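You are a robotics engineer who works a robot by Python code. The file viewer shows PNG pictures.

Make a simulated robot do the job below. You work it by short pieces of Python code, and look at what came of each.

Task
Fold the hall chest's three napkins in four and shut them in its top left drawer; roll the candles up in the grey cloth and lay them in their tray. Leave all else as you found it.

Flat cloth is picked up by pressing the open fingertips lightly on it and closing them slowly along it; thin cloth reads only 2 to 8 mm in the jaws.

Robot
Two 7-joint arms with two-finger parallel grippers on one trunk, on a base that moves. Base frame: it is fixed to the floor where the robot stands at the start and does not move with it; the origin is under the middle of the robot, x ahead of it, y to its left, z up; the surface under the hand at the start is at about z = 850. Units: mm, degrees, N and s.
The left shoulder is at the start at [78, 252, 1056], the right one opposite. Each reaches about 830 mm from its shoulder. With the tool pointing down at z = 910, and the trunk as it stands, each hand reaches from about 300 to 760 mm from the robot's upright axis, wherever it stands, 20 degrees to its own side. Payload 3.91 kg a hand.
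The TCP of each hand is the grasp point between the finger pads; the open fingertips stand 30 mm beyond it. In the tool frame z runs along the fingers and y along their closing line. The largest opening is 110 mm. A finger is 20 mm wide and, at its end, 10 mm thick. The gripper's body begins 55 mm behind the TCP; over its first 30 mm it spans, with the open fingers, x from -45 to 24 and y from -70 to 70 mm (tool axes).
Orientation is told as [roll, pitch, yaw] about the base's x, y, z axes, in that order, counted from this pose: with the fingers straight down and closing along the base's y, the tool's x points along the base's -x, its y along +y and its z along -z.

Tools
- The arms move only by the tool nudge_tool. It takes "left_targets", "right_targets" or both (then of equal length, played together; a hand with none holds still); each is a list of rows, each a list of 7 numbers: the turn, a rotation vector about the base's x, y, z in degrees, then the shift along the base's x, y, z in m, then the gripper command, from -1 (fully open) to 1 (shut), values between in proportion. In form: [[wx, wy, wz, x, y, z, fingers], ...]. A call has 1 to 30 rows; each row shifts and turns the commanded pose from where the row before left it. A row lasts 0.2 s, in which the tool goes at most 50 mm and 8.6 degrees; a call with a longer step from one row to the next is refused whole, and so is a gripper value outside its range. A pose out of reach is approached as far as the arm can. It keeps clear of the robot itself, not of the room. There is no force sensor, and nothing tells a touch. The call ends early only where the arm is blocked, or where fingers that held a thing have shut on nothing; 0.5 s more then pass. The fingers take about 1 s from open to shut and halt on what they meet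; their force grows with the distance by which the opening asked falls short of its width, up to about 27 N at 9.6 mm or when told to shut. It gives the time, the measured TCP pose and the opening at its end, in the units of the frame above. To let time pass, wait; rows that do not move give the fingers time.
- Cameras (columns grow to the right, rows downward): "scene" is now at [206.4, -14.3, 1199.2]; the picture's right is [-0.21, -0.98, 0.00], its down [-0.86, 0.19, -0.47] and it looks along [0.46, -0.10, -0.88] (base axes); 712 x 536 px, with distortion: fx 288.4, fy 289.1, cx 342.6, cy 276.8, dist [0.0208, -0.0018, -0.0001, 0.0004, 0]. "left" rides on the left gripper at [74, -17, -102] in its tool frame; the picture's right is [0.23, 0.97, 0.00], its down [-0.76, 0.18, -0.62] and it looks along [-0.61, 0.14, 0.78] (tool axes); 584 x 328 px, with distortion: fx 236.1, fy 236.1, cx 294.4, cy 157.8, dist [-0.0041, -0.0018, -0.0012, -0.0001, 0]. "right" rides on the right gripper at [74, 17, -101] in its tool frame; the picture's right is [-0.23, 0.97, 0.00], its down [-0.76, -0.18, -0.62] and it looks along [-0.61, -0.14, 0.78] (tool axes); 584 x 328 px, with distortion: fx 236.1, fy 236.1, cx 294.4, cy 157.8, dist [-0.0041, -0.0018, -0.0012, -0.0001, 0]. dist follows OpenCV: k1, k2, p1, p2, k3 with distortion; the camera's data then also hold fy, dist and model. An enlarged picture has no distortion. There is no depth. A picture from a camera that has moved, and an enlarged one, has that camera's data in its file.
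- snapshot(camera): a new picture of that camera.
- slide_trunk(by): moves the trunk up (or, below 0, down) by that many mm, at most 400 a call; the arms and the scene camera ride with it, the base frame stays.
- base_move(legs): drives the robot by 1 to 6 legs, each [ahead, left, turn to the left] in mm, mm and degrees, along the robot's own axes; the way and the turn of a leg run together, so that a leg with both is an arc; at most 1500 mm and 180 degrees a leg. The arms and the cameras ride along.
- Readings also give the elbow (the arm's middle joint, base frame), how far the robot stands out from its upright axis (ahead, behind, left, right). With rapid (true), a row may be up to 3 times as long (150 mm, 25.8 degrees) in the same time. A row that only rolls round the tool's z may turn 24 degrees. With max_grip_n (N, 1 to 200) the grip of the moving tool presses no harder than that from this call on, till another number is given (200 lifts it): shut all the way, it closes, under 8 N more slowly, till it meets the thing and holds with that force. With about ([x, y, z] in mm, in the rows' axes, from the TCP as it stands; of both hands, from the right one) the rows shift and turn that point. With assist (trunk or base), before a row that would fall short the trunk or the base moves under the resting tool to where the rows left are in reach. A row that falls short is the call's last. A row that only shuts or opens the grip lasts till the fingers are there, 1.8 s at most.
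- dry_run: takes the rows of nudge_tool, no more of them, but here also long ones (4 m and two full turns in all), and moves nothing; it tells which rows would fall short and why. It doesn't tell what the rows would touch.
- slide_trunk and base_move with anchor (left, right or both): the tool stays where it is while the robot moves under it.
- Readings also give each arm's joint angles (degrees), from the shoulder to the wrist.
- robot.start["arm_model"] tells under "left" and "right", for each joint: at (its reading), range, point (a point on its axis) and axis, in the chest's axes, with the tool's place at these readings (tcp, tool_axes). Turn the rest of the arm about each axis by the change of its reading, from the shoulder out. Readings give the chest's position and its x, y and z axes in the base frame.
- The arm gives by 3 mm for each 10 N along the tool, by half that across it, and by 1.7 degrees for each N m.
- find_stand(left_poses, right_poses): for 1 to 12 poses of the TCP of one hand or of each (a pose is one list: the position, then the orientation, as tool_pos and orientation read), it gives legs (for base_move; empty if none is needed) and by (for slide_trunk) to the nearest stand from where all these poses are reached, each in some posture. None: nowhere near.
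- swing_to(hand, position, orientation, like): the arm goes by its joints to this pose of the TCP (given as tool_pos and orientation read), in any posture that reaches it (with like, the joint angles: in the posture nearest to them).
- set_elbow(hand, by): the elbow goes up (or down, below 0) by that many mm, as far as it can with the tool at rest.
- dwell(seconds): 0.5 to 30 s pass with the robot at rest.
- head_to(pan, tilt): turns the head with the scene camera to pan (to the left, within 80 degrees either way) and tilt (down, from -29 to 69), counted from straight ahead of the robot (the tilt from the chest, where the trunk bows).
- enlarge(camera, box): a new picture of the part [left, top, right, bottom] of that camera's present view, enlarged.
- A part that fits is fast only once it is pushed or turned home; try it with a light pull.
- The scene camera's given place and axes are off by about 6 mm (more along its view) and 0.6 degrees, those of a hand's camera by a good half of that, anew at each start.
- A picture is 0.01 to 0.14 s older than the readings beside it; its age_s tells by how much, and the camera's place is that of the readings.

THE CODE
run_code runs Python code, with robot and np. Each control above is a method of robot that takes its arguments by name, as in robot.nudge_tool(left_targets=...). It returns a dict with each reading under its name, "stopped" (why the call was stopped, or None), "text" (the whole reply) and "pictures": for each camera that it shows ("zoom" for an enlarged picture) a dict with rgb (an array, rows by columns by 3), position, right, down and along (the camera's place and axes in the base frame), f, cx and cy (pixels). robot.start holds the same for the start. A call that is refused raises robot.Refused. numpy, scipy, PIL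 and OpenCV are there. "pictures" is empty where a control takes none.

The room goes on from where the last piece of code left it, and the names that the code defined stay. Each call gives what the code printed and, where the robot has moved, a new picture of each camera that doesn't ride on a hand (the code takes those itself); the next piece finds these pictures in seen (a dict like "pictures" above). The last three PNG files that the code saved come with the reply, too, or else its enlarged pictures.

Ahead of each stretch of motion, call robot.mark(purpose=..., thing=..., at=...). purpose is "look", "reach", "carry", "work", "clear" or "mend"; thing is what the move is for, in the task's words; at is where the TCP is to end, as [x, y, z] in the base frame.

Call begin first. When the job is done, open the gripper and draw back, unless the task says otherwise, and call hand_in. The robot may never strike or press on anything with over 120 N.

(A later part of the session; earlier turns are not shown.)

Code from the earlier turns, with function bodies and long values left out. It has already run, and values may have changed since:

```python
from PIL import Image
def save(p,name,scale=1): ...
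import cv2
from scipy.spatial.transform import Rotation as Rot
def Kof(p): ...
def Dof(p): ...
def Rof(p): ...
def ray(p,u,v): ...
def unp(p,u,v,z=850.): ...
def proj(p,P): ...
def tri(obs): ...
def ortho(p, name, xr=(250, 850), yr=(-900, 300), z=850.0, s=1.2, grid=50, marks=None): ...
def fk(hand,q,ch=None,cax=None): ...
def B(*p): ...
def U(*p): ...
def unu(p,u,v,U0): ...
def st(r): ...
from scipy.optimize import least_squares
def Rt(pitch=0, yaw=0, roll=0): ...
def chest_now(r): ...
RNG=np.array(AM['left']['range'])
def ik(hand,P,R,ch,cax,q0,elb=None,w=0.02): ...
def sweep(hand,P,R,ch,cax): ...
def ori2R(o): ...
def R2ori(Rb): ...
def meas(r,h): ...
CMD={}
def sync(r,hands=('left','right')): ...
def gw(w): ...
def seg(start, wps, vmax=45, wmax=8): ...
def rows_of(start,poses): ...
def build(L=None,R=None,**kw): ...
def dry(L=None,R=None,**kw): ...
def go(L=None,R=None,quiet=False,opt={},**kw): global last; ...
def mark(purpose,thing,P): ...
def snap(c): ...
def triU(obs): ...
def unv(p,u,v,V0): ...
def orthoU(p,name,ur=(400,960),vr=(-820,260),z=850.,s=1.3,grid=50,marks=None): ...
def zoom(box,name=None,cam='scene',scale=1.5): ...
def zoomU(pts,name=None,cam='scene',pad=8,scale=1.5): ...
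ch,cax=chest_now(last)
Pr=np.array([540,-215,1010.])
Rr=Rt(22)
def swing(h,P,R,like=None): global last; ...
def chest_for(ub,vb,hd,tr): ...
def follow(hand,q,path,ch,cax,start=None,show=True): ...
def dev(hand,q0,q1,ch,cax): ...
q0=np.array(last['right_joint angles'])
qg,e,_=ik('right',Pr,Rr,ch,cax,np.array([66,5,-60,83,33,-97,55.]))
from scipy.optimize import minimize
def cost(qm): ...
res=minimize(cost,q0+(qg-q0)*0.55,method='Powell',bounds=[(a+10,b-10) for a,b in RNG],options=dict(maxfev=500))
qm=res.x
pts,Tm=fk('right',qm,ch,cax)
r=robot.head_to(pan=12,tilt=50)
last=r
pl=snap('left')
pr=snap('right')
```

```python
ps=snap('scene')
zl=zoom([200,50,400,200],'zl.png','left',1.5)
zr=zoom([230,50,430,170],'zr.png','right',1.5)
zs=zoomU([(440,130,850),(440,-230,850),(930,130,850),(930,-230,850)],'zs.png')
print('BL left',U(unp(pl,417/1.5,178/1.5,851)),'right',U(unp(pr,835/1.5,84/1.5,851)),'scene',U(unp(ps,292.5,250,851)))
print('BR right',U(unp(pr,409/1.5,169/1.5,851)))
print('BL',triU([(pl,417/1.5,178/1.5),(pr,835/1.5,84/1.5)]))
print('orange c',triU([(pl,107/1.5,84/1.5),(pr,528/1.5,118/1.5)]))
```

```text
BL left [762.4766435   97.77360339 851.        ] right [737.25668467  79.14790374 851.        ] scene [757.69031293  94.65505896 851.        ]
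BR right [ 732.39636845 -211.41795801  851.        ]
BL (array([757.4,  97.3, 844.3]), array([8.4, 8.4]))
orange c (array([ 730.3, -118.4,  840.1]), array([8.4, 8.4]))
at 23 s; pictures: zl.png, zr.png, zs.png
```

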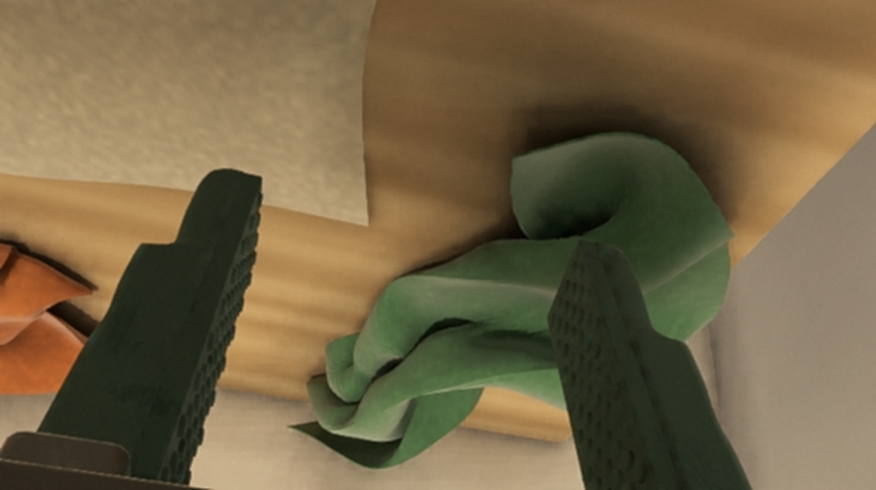

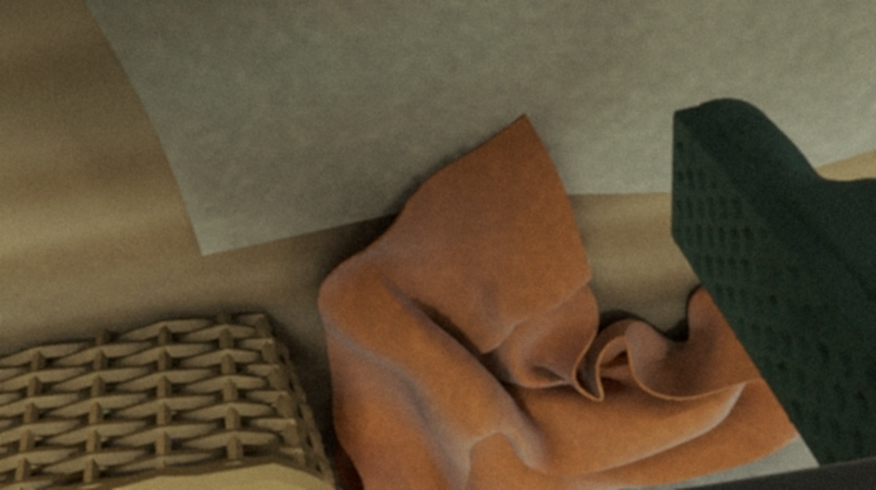

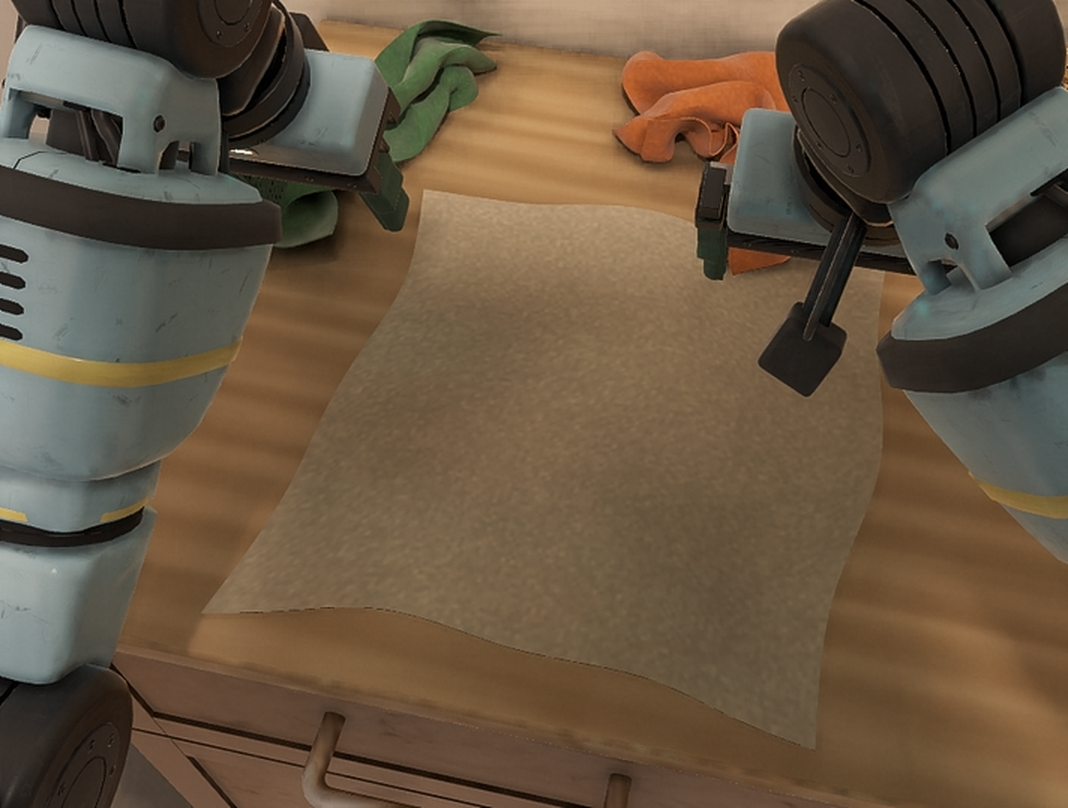

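```python
def finger_pts(r,h):
    P=np.array(r[h+'_tool_pos']);R=ori2R(r[h+'_orientation']);w=r[h+'_gripper_width']/2
    out=[]
    for sg in (1,-1):
        out.append(np.array([P+R@np.array([x,sg*y,z]) for z in (30,-20) for x,y in [(10,w),(10,w+10),(-10,w+10),(-10,w)]]))
    return out
def overlay(p,r,hands,name,scale=2):
    im=np.array(Image.fromarray(p['rgb']).resize((int(p['rgb'].shape[1]*scale),int(p['rgb'].shape[0]*scale)),Image.LANCZOS))
    im=np.clip(255*(im/255.)**0.7,0,255).astype(np.uint8)
    for h in hands:
        for F in finger_pts(r,h):
            uv=((proj(p,F)+0.5)*scale).round().astype(int)
            for a,b in [(0,1),(1,2),(2,3),(3,0),(0,4),(1,5),(2,6),(3,7)]: cv2.line(im,tuple(map(int,uv[a])),tuple(map(int,uv[b])),(255,0,0),1)
    Image.fromarray(im).save(name)
overlay(pl,last,['left'],'l0.png');overlay(pr,last,['right'],'r0.png');overlay(zs,last,['left','right'],'zs.png',1.5)
for h,p in (('left',pl),('right',pr)):
    P=np.array(last[h+'_tool_pos']);R=ori2R(last[h+'_orientation'])
    print(h,(R.T@(p['position']-P)).round(1),(Rof(p)@R).round(3),p['f'],p['cx'],p['cy'])
```

```text
left [  73.5  -17.3 -101.3] [[ 0.227  0.974 -0.002]
 [-0.763  0.177 -0.622]
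 [-0.606  0.142  0.783]] 236.1 294.4 157.8
right [  74.6   16.5 -101.1] [[-0.227  0.974 -0.002]
 [-0.762 -0.179 -0.622]
 [-0.606 -0.14   0.783]] 236.1 294.4 157.8
at 23 s; pictures: l0.png, r0.png, zs.png
```

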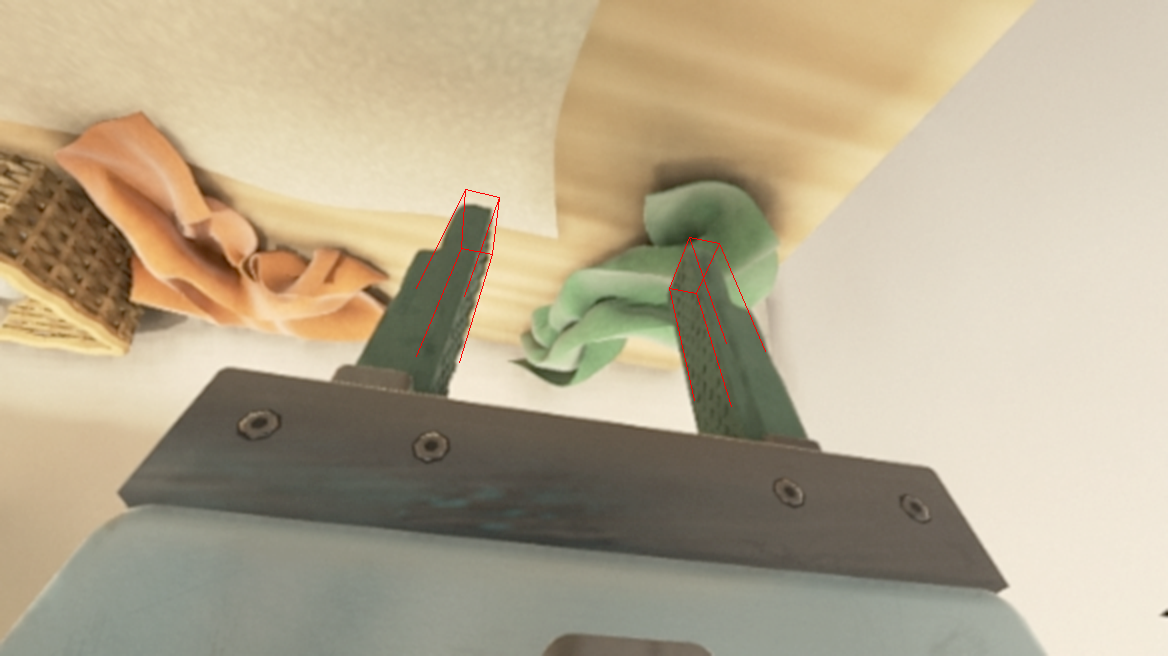

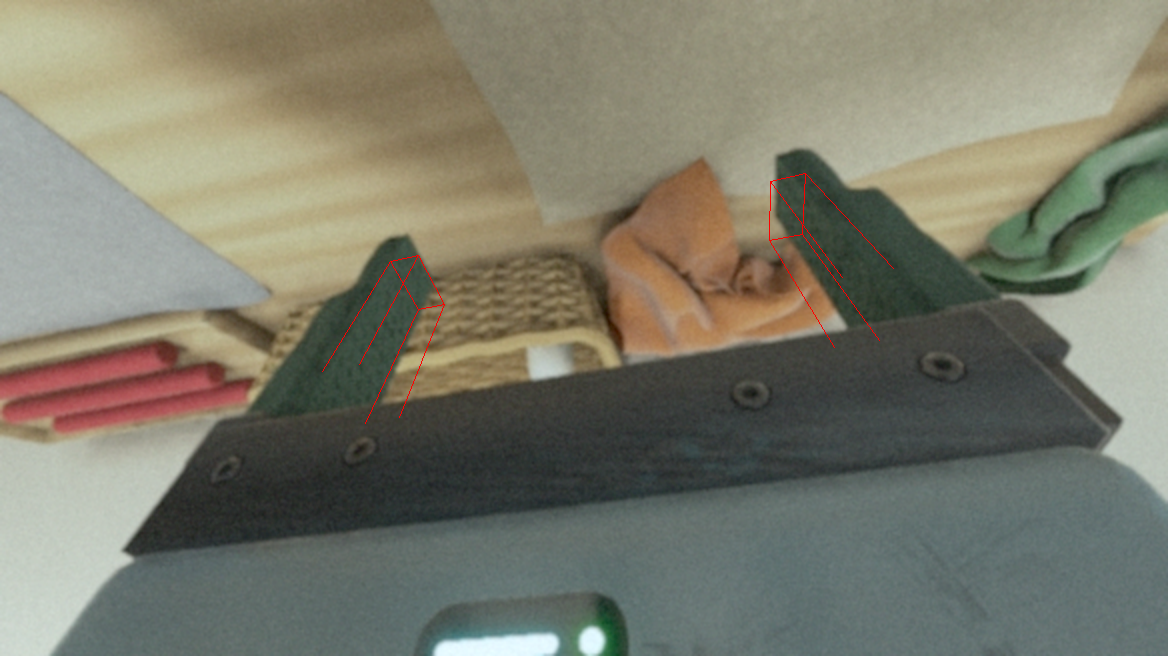

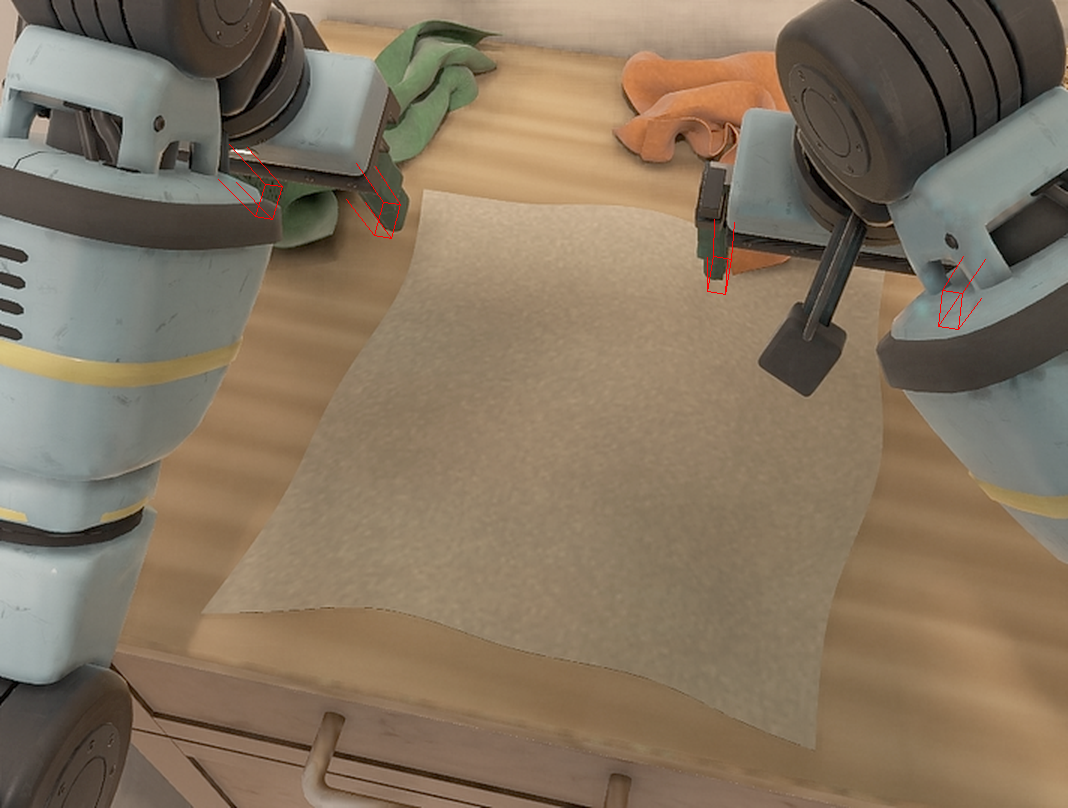

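```python
def nominal(h,p,r):
    P=np.array(r[h+'_tool_pos']);R=ori2R(r[h+'_orientation'])
    return R.T@(p['position']-P), Rof(p)@R
NOM={'left':(np.array([74,-17,-101.5]),nominal('left',pl,last)[1]),'right':(np.array([74,17,-101.2]),nominal('right',pr,last)[1])}
def camtool(h,x):
    pos,Rm=NOM[h]; Rm2=Rot.from_rotvec(np.radians(x[3:6])).as_matrix()@Rm
    q=dict(pl); q['position']=pos+Rm.T@x[:3]; q['right'],q['down'],q['along']=Rm2; return q
obs={'left':dict(scr=[(259,424),(431,446),(790,492),(915,508)],bar=[(222,368),(932,467),(119,494),(1007,587)],
     fin=[(-54.95,1,(406,192)),(-54.95,-1,(406,247)),(54.95,1,(760,263)),(54.95,-1,(738,305)),(-29.75,1,(490,208)),(-29.75,-1,(489,258)),(29.75,-1,(670,288))]),
     'right':dict(scr=[(227,468),(360,450),(751,394),(942,366)],bar=[(218,420),(987,308),(125,551),(1100,449)],
     fin=[(-54.95,1,(409,236)),(-54.95,-1,(434,283)),(54.95,1,(778,156)),(54.95,-1,(777,215))])}
def resid(x):
    a,b,zs_,c,z1,z2,fw,xs=x[12:20]; e=[]
    for i,h in enumerate(['left','right']):
        cam=camtool(h,x[6*i:6*i+6]); o=obs[h]
        P=[(xs,-a,zs_),(xs,-b,zs_),(xs,b,zs_),(xs,a,zs_),(xs,-c,z1),(xs,c,z1),(xs,-c,z2),(xs,c,z2)]+[(s*fw,y,30) for y,s,_ in o['fin']]
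        uv=np.array(o['scr']+o['bar']+[f[2] for f in o['fin']])/2-0.5
        w=np.array([1.5]*4+[0.5]*4+[1]*len(o['fin']))[:,None]
        e+=list(((proj(cam,P)-uv)*w).ravel()); e+=list(x[6*i:6*i+3]/4); e+=list(x[6*i+3:6*i+6]/0.4)
    e+=[(fw-9.5)/1,(xs-22)/3]
    return np.array(e)
x0=np.r_[np.zeros(12),50,28,-65,58,-55,-75,10,22]
s_=least_squares(resid,x0); print(s_.x.round(2),np.abs(s_.fun).max(),np.sqrt((s_.fun**2).mean()))
OFF={'left':s_.x[:6],'right':s_.x[6:12],'scene':np.zeros(6)}
def fix(p,c):
    x=OFF[c]; Rm=Rof(p); q=dict(p); q['position']=np.array(p['position'])+Rm.T@x[:3]
    q['right'],q['down'],q['along']=Rot.from_rotvec(np.radians(x[3:6])).as_matrix()@Rm; return q
plf,prf=fix(pl,'left'),fix(pr,'right')
print('BL left',U(unp(plf,278,118.5,851)),'right',U(unp(prf,556,56,851)),'scene',U(unp(ps,292.5,250,851)))
print('BR right',U(unp(prf,272.5,112.5,851)))
print('BL',triU([(plf,278,118.5),(prf,556,56)]))
print('orange c',triU([(plf,71,56),(prf,351.5,78.5)]))
```

```text
[  0.73  -3.14   1.95   0.24   0.08  -0.38   1.33   4.44   7.15   0.36
   0.44   0.46  45.42  25.01 -61.44  53.35 -53.59 -72.12   8.8   21.77] 2.900078616475696 0.8825368107350074
BL left [759.24312466  98.10942907 851.        ] right [745.04758221  72.92633279 851.        ] scene [757.69031293  94.65505896 851.        ]
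BR right [ 742.95458654 -215.24658305  851.        ]
BL (array([770.1,  98.5, 835.6]), array([5.3, 5.3]))
orange c (array([ 738.1, -122.3,  835.1]), array([3.6, 3.6]))
at 23 s; pictures: none, as the robot has not moved
```

```python
def snap(c): return fix(robot.snapshot(camera=c)['pictures'][c],c)
def zoom(box,name=None,cam='scene',scale=1.5):
    z=fix(robot.enlarge(camera=cam,box=[int(b) for b in box])['pictures']['zoom'],cam)
    if name: save(z,name,scale)
    return z
orthoU(zs,'o2.png',vr=(-300,260),s=1.8,ur=(400,900))
ch,cax=chest_now(last)
print(ch)
pathL=[((606,72,905),Rt(0,-90)),((606,72,880),Rt(0,-90)),((625,72,980),Rt(20,-90)),((660,72,1050),Rt(35,-90)),((560,72,930),Rt(38,-90)),((490,72,890),Rt(40,-90))]
pathR=[((P[0],-190,P[2]),R@Rot.from_euler('z',180,degrees=True).as_matrix()) for P,R in pathL]
follow('left',last['left_joint angles'],pathL,ch,cax);follow('right',last['right_joint angles'],pathR,ch,cax)
dry(L=pathL,R=pathR)
```

```text
[ 128.39132452 -158.51813078 1219.2       ]
left [606  72 905] err 0.0 q [  58.   28.  -36.   96.   47. -112.  -52.] elbow [362. 235. 999.]
left [606  72 880] err 0.0 q [  56.   28.  -37.   94.   45. -109.  -53.] elbow [356. 235. 992.]
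left [625  72 980] err 0.0 q [  59.   32.  -34.  110.   40. -107.  -49.] elbow [ 360.  255. 1011.]
left [ 660   72 1050] err 0.0 q [  64.   33.  -33.  113.   34. -102.  -49.] elbow [ 376.  258. 1032.]
left [560  72 930] err 0.0 q [ 38.  42. -36. 130.  20. -90. -40.] elbow [263. 302. 978.]
left [490  72 890] err 0.0 q [ 24.  47. -39. 139.   7. -84. -33.] elbow [199. 324. 976.]
right [ 606 -190  905] err 0.0 q [  70.    7.  -55.   82.   46. -108.  -34.] elbow [ 420. -425. 1022.]
right [ 606 -190  880] err 0.0 q [  68.    7.  -56.   80.   45. -104.  -35.] elbow [ 414. -425. 1014.]
right [ 625 -190  980] err 0.0 q [  73.   10.  -57.   96.   36. -107.  -29.] elbow [ 431. -444. 1041.]
right [ 660 -190 1050] err 0.0 q [  80.   11.  -57.   99.   29. -104.  -29.] elbow [ 447. -448. 1073.]
right [ 560 -190  930] err 0.0 q [  64.   17.  -70.  115.   14. -102.  -17.] elbow [ 388. -481.  994.]
right [ 490 -190  890] err 0.0 q [  56.   19.  -79.  123.    3. -104.  -10.] elbow [ 355. -490.  965.]
dry 24 rows: every row is in reach
at 23 s; pictures: scene, o2.png
```

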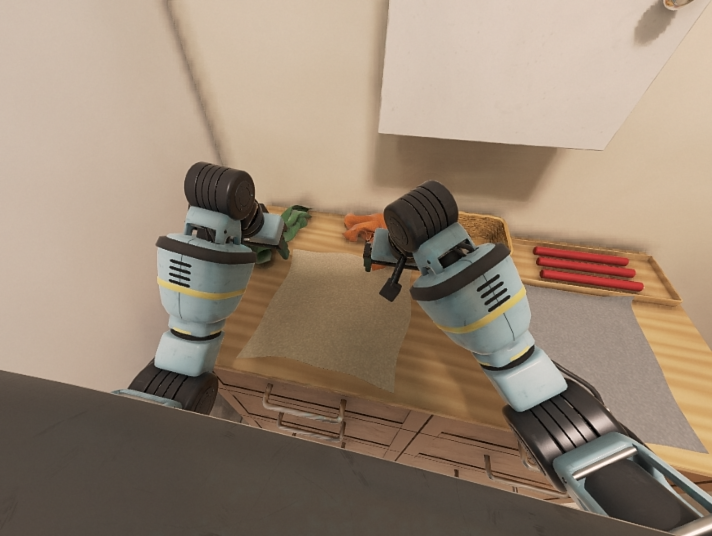

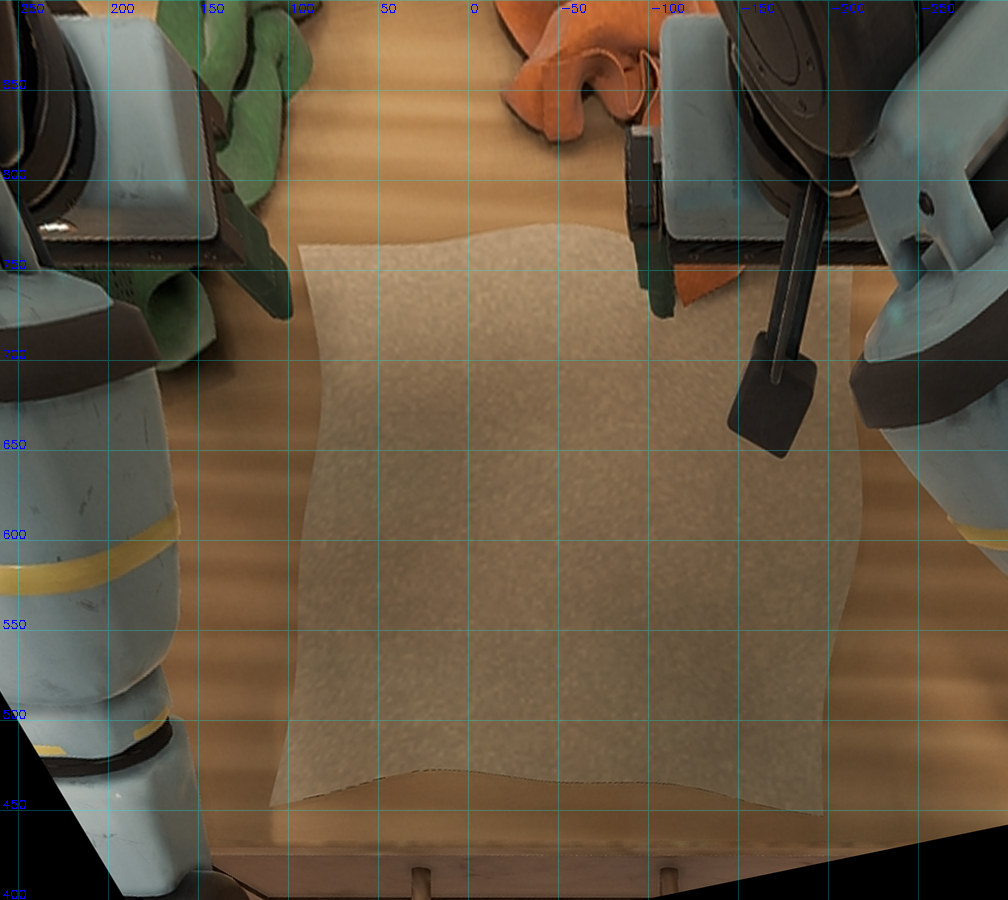

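```python
mark('reach','beige napkin',(609,72,880))
r=go(L=[((609,72,900),Rt(0,-90),gw(62),13)],R=[((604,-192,900),Rt(0,90),gw(62),13)])
pl=snap('left');pr=snap('right'); overlay(pl,last,['left'],'l0.png',1.7);overlay(pr,last,['right'],'r0.png',1.7)
zs=zoomU([(440,130,850),(440,-230,850),(800,130,850),(800,-230,850)]); overlay(zs,last,['left','right'],'zs.png',1.5)
```

```text
left t 26.0 at [608.8  73.4 899.3] err [-0.2  1.4 -0.7] rot err [ 0.1 -0.1  0.1] w 62.6 elbow [ 372.  262. 1031.] q [  64.   34.  -48.   95.   56. -104.  -47.]
right t 26.0 at [ 604.2 -191.2  899.2] err [ 0.2  0.8 -0.8] rot err [ 0.1 -0.  -0.2] w 61.9 elbow [ 418. -428. 1020.] q [  69.    7.  -56.   82.   46. -107.  -34.]
at 26 s; pictures: scene, l0.png, r0.png, zs.png
```

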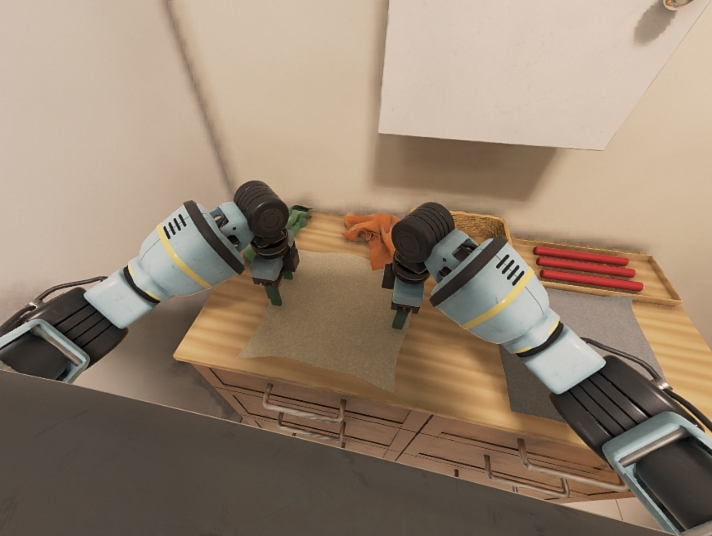

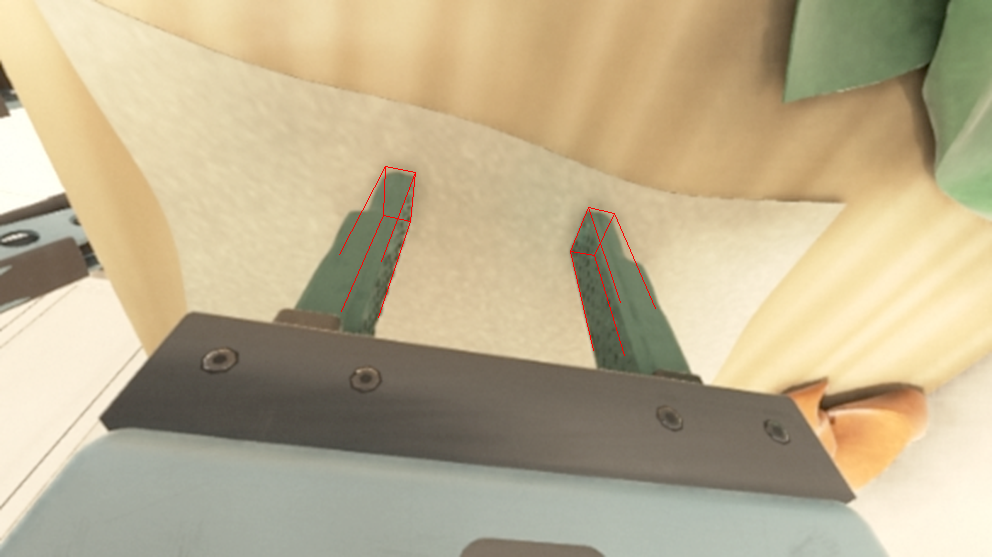

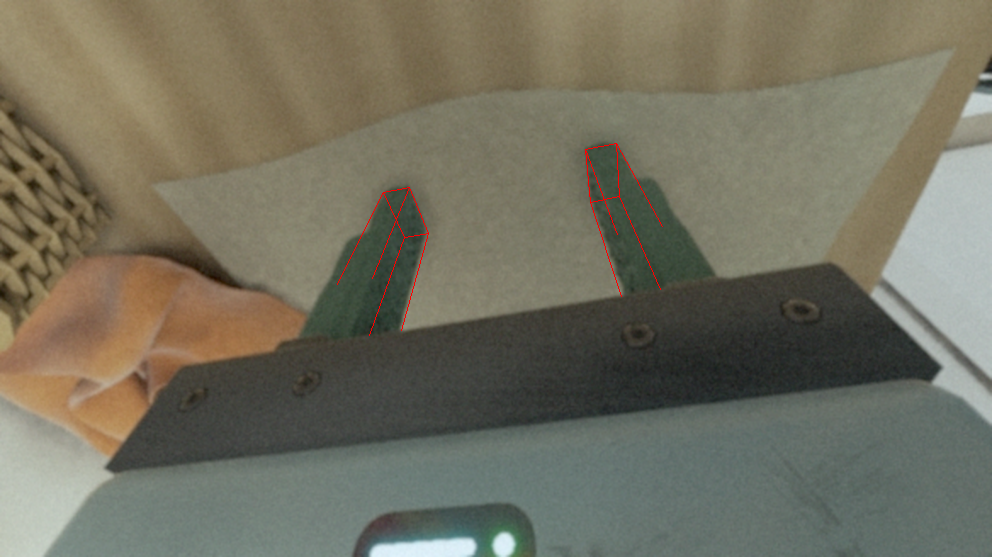

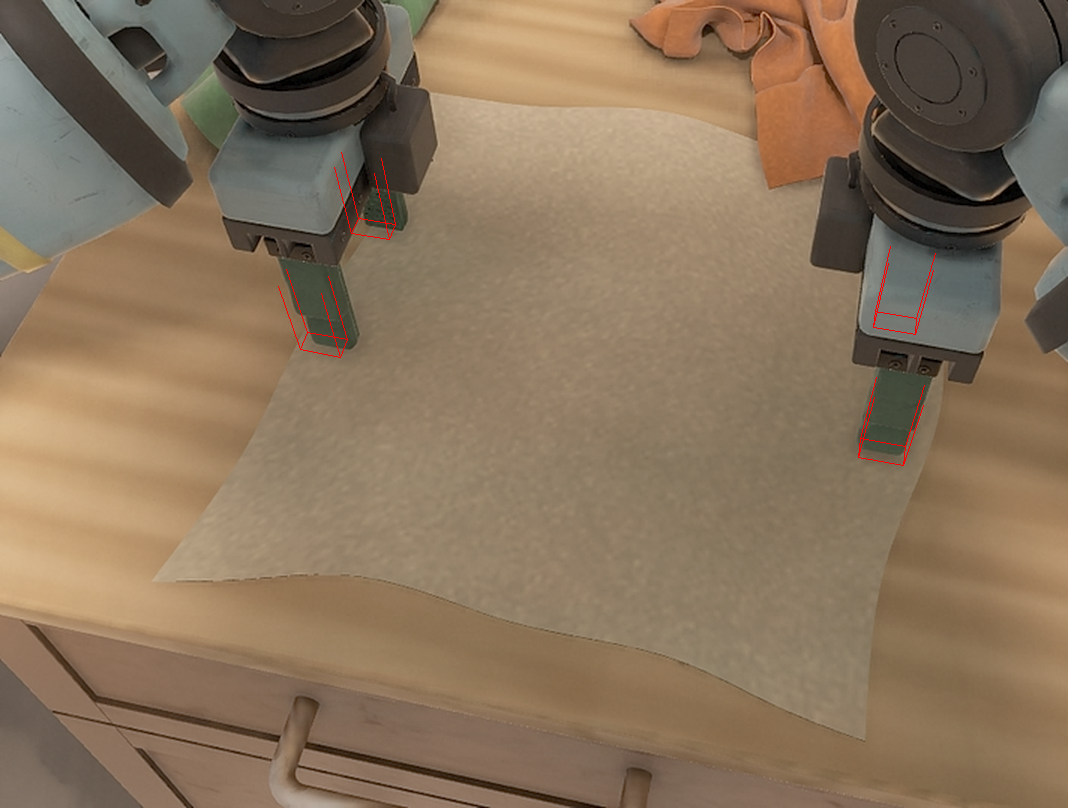

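```python
for z in (848,851,854):
    print(z,'L far',U(unp(pl,845/1.7,203/1.7,z)).round(1),'L near',U(unp(pl,45/1.7,-4/1.7,z)).round(1),'R far',U(unp(pr,153/1.7,184/1.7,z)).round(1),'R near',U(unp(pr,955/1.7,48/1.7,z)).round(1))
for z in (888,884,881):
    r=go(L=[((609,72,z),None,None,1)],R=[((604,-192,z),None,None,1)])
```

```text
848 L far [754.4  98.6 848. ] L near [457.8 105.6 848. ] R far [ 746.5 -216.3  848. ] R near [ 447.9 -198.8  848. ]
851 L far [751.2  99.5 851. ] L near [460.5 106.4 851. ] R far [ 743.3 -217.2  851. ] R near [ 450.7 -200.   851. ]
854 L far [747.9 100.5 854. ] L near [463.2 107.3 854. ] R far [ 740.1 -218.   854. ] R near [ 453.4 -201.2  854. ]
left t 26.7 at [609.4  73.3 888.2] err [0.4 1.3 0.2] rot err [ 0.1 -0.1  0.1] w 62.6 elbow [ 369.  261. 1027.] q [  63.   34.  -49.   94.   55. -103.  -47.]
right t 26.7 at [ 604.5 -191.5  887.7] err [ 0.5  0.5 -0.3] rot err [ 0.  -0.  -0.1] w 61.9 elbow [ 415. -427. 1016.] q [  68.    7.  -56.   81.   46. -105.  -34.]
left t 27.2 at [608.9  73.5 883.7] err [-0.1  1.5 -0.3] rot err [0.1 0.  0.1] w 62.6 elbow [ 368.  261. 1026.] q [  63.   34.  -49.   94.   54. -102.  -47.]
right t 27.2 at [ 604.4 -191.6  883.4] err [ 0.4  0.4 -0.6] rot err [-0.  -0.1 -0.1] w 61.9 elbow [ 414. -427. 1015.] q [  68.    7.  -56.   81.   45. -105.  -35.]
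left t 27.9 at [609.   73.4 881. ] err [0.  1.4 0. ] rot err [0.1 0.  0.1] w 62.6 elbow [ 369.  260. 1025.] q [  63.   34.  -49.   94.   54. -102.  -47.]
right t 27.9 at [ 604.1 -191.7  880.2] err [ 0.1  0.3 -0.8] rot err [ 0.  -0.  -0.1] w 61.9 elbow [ 413. -428. 1014.] q [  68.    7.  -57.   80.   45. -104.  -35.]
at 28 s; pictures: scene
```

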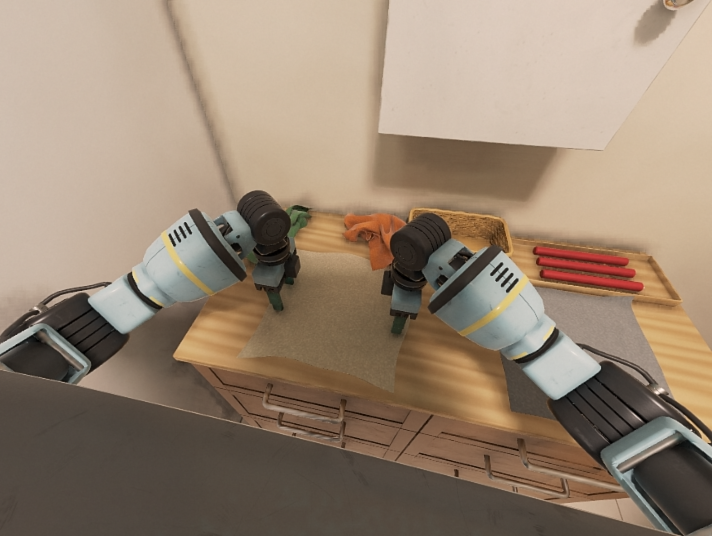

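```python
pl2=snap('left');pr2=snap('right')
def plane_z(pa,pb,ur,vr,zs_):
    out=[]
    for z in zs_:
        a=orthoU(pa,None,ur,vr,z,1.5,0).astype(float).mean(2);b=orthoU(pb,None,ur,vr,z,1.5,0).astype(float).mean(2)
        m=cv2.erode(((a>60)&(b>60)).astype(np.uint8),np.ones((15,15)))>0
        hp=lambda i:cv2.GaussianBlur(i,(0,0),1.2)-cv2.GaussianBlur(i,(0,0),5)
        out.append(np.corrcoef(hp(a)[m],hp(b)[m])[0,1])
    return zs_[int(np.argmax(out))],np.round(out,2)
zz=np.arange(830,860,2.)
print(plane_z(pl,pl2,(470,760),(86,130),zz)); print(plane_z(pr,pr2,(460,750),(-250,-202),zz))
zs=zoomU([(560,100,850),(560,40,850),(660,100,890),(660,40,850)],'zs.png')
zoom([190,60,400,180],'zl.png','left');zoom([200,60,410,180],'zr.png','right');
```

```text
(np.float64(842.0), array([0.83, 0.85, 0.88, 0.91, 0.93, 0.94, 0.95, 0.95, 0.93, 0.91, 0.89,
       0.85, 0.8 , 0.74, 0.67]))
(np.float64(848.0), array([0.64, 0.67, 0.7 , 0.72, 0.74, 0.75, 0.78, 0.8 , 0.82, 0.83, 0.83,
       0.82, 0.82, 0.8 , 0.76]))
at 28 s; pictures: zs.png, zl.png, zr.png
```

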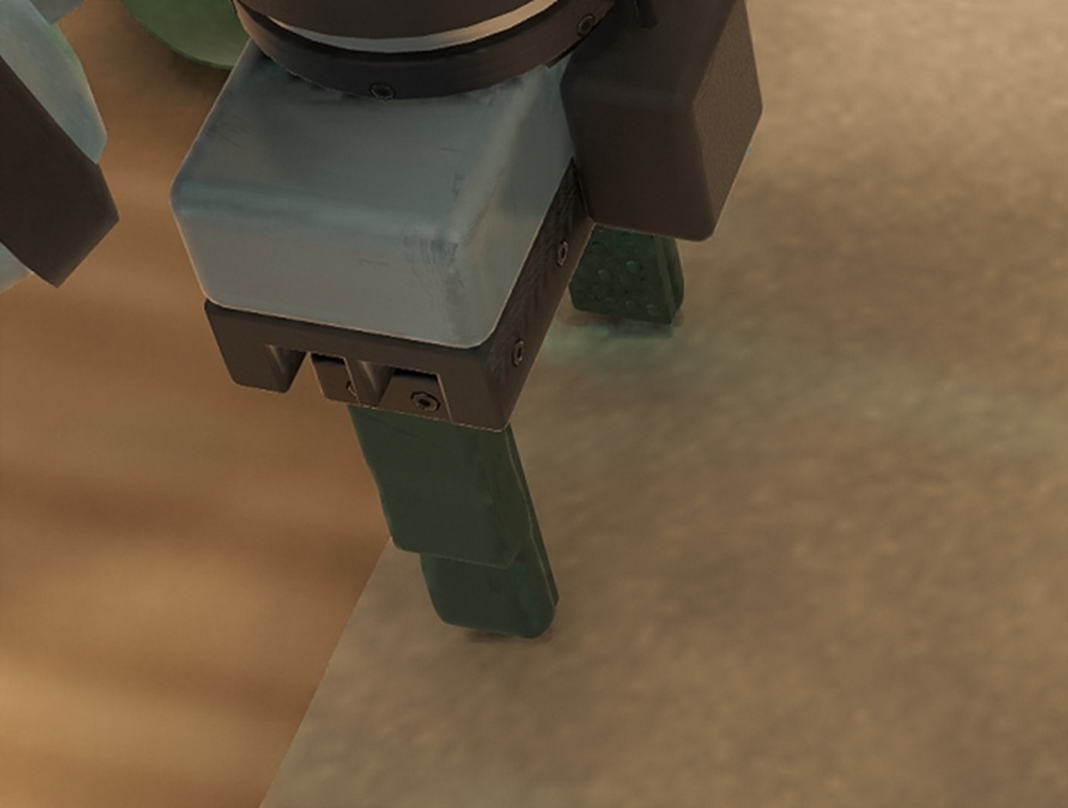

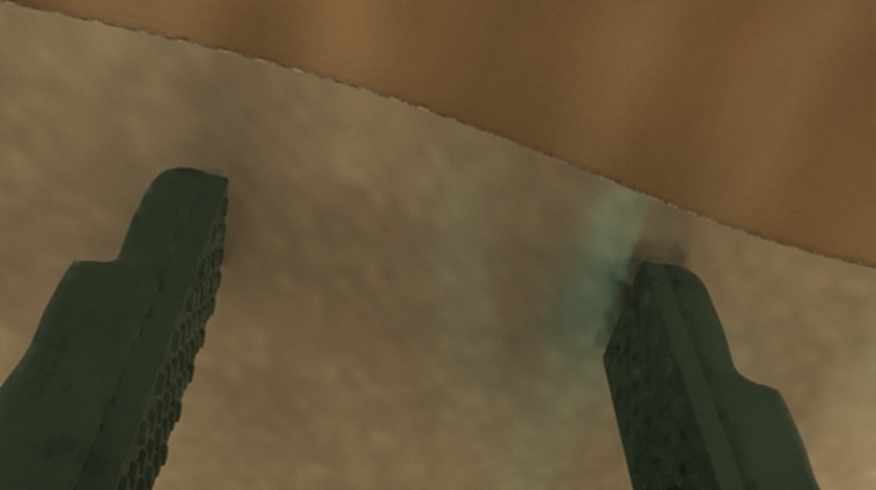

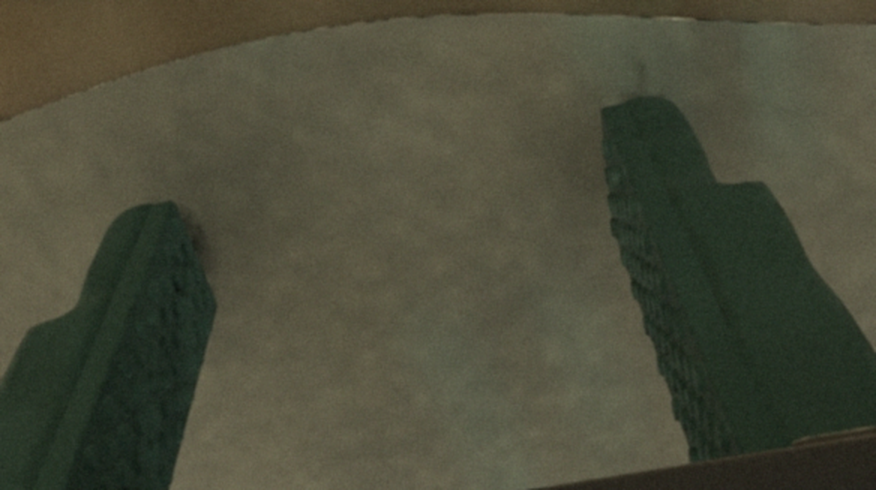

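```python
def touch(hands,step=2.0,maxn=6,thr=1.0):
    # lower each hand until it lags its command by thr mm (light press)
    base={h:meas(last,h)[0][2]-CMD[h]['P'][2] for h in hands}; act=list(hands)
    for i in range(maxn):
        r=go(**{('L' if h=='left' else 'R'):[(CMD[h]['P']-[0,0,step],None,None,1)] for h in act},quiet=True)
        for h in list(act):
            z=meas(r,h)[0][2]; lag=z-CMD[h]['P'][2]-base[h]; print(h,'cmd',CMD[h]['P'][2].round(1),'z',round(z,1),'lag',round(lag,1))
            if lag>thr: act.remove(h)
        if not act: break
r=go(L=[((607,72,878),None,None,1)],R=[((599,-194,878),None,None,1)])
touch(['left','right'],maxn=4)
```

```text
left t 28.6 at [606.9  72.6 878.8] err [-0.1  0.6  0.8] rot err [0.1 0.  0.1] w 62.6 elbow [ 367.  261. 1024.] q [  62.   34.  -49.   94.   54. -102.  -47.]
right t 28.6 at [ 599.5 -193.8  878.4] err [0.5 0.2 0.4] rot err [ 0.1 -0.  -0.2] w 61.9 elbow [ 411. -431. 1011.] q [  67.    8.  -57.   82.   45. -105.  -34.]
left cmd 876.0 z 878.6 lag 1.8
right cmd 876.0 z 878.2 lag 1.8
at 29 s; pictures: scene
```

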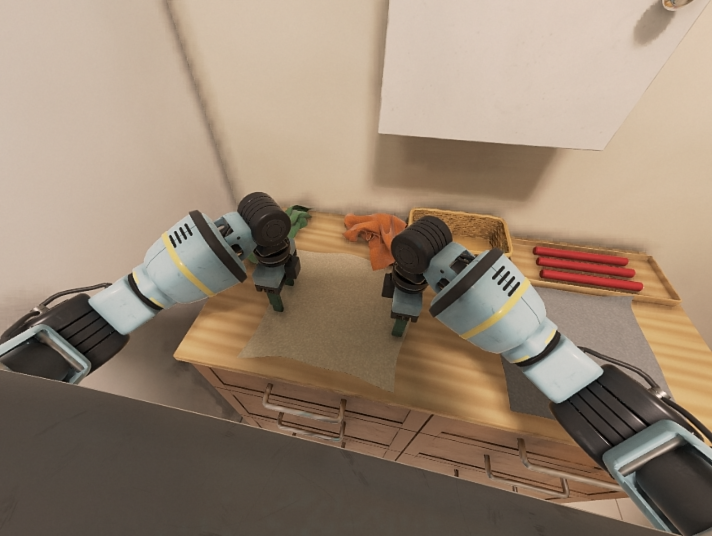

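```python
mark('work','beige napkin',(607,72,877))
r=go(L=[((607,72,877),None,1,10),(None,None,1,2)],R=[((599,-194,876.7),None,1,10),(None,None,1,2)])
zs=zoomU([(440,130,850),(440,-230,850),(800,130,850),(800,-230,850)],'zs.png')
zoom([150,30,450,200],'zl.png','left');zoom([150,30,450,200],'zr.png','right');
```

```text
left t 38.2 at [606.6  72.6 878.7] err [-0.4  0.6  1.7] rot err [-0.2  0.1 -0.2] w 0.0 elbow [ 367.  261. 1024.] q [  62.   34.  -49.   94.   54. -102.  -48.]
right t 38.2 at [ 599.  -193.5  878. ] err [0.  0.5 1.3] rot err [ 0.1 -0.1 -0.2] w 0.0 elbow [ 411. -431. 1011.] q [  67.    8.  -57.   82.   45. -105.  -34.]
at 38 s; pictures: scene, zs.png, zl.png, zr.png
```

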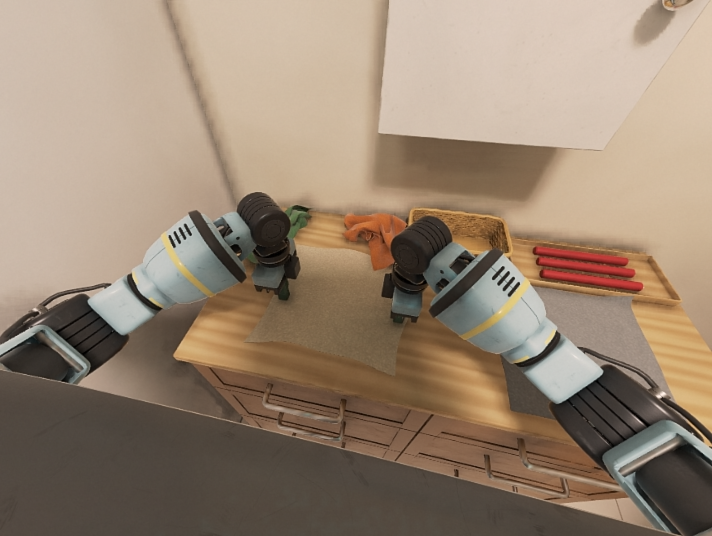

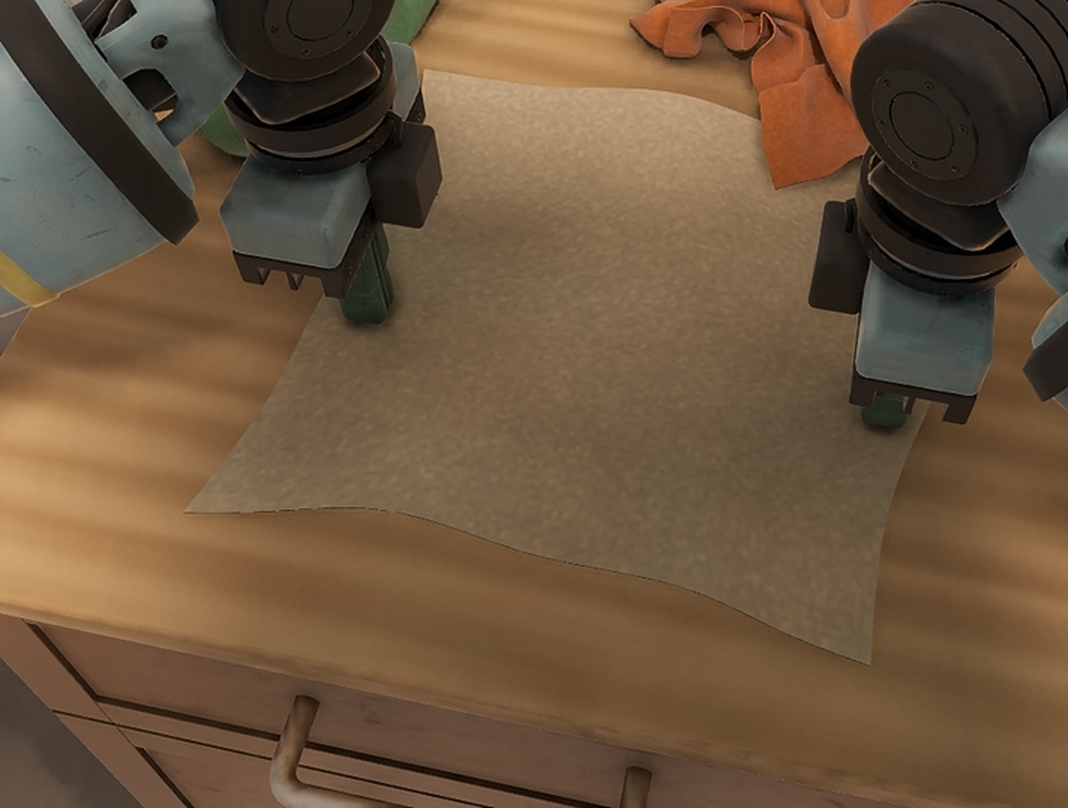

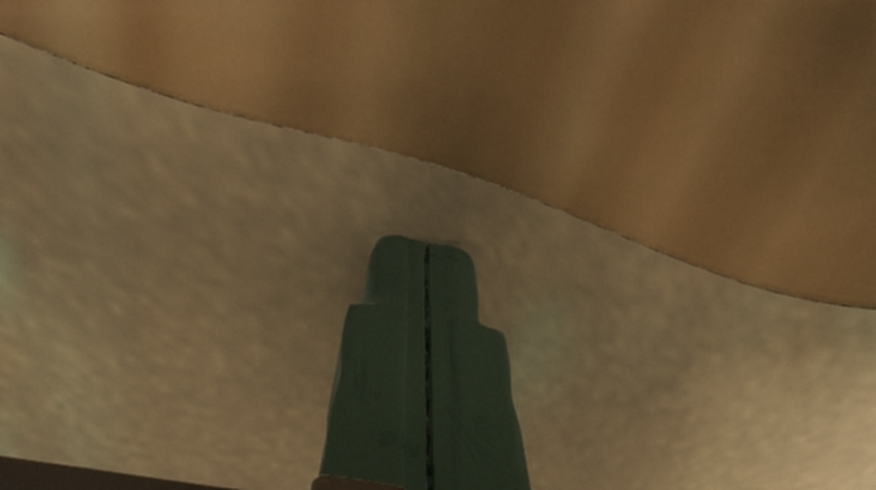

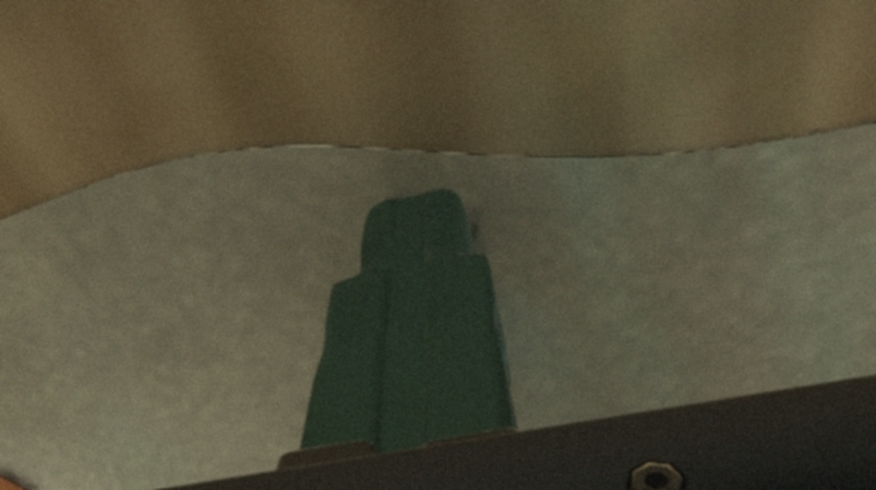

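```python
orthoU(zs,'o2.png',vr=(-300,260),s=1.8,ur=(400,900),z=849)
mark('mend','beige napkin',(638,72,877))
r=go(L=[((612,72,890),None,1,1),((638,73,890),None,gw(84),4),((638,73,883),None,None,1)],R=[((604,-194,890),None,1,1),((630,-195,890),None,gw(84),4),((630,-195,883),None,None,1)])
def rerr(r,h): return np.degrees(Rot.from_matrix(meas(r,h)[1]@CMD[h]['R'].T).as_rotvec())
pl=snap('left');pr=snap('right'); save(pl,'l0.png',1.7); save(pr,'r0.png',1.7)
print([rerr(r,h).round(2) for h in ('left','right')])
r=go(L=[((638,73,875),None,None,2)],R=[((630,-195,874.7),None,None,2)])
print([rerr(r,h).round(2) for h in ('left','right')])
```

```text
left t 39.8 at [638.2  73.5 882.9] err [ 0.2  0.5 -0.1] rot err [ 0.3 -0.1 -0.1] w 84.0 elbow [ 385.  246. 1033.] q [  66.   31.  -50.   86.   54. -101.  -51.]
right t 39.8 at [ 630.4 -193.8  883.3] err [0.4 1.2 0.3] rot err [ 0.1  0.1 -0.2] w 84.0 elbow [ 424. -419. 1027.] q [  71.    5.  -56.   74.   46. -102.  -38.]
[array([ 0.3, -0.1, -0.1]), array([ 0.1,  0.1, -0.2])]
left t 40.4 at [638.   73.3 878.8] err [-0.   0.3  3.8] rot err [ 0.3 -0.  -0.1] w 84.0 elbow [ 384.  245. 1032.] q [  66.   31.  -50.   85.   53. -100.  -52.]
right t 40.4 at [ 630.6 -195.1  878.3] err [ 0.6 -0.1  3.6] rot err [ 0.1  0.1 -0.2] w 83.6 elbow [ 422. -418. 1026.] q [  70.    5.  -56.   73.   45. -102.  -39.]
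[array([ 0.3, -0. , -0.1]), array([ 0.1,  0.1, -0.2])]
at 40 s; pictures: scene, o2.png, l0.png, r0.png
```

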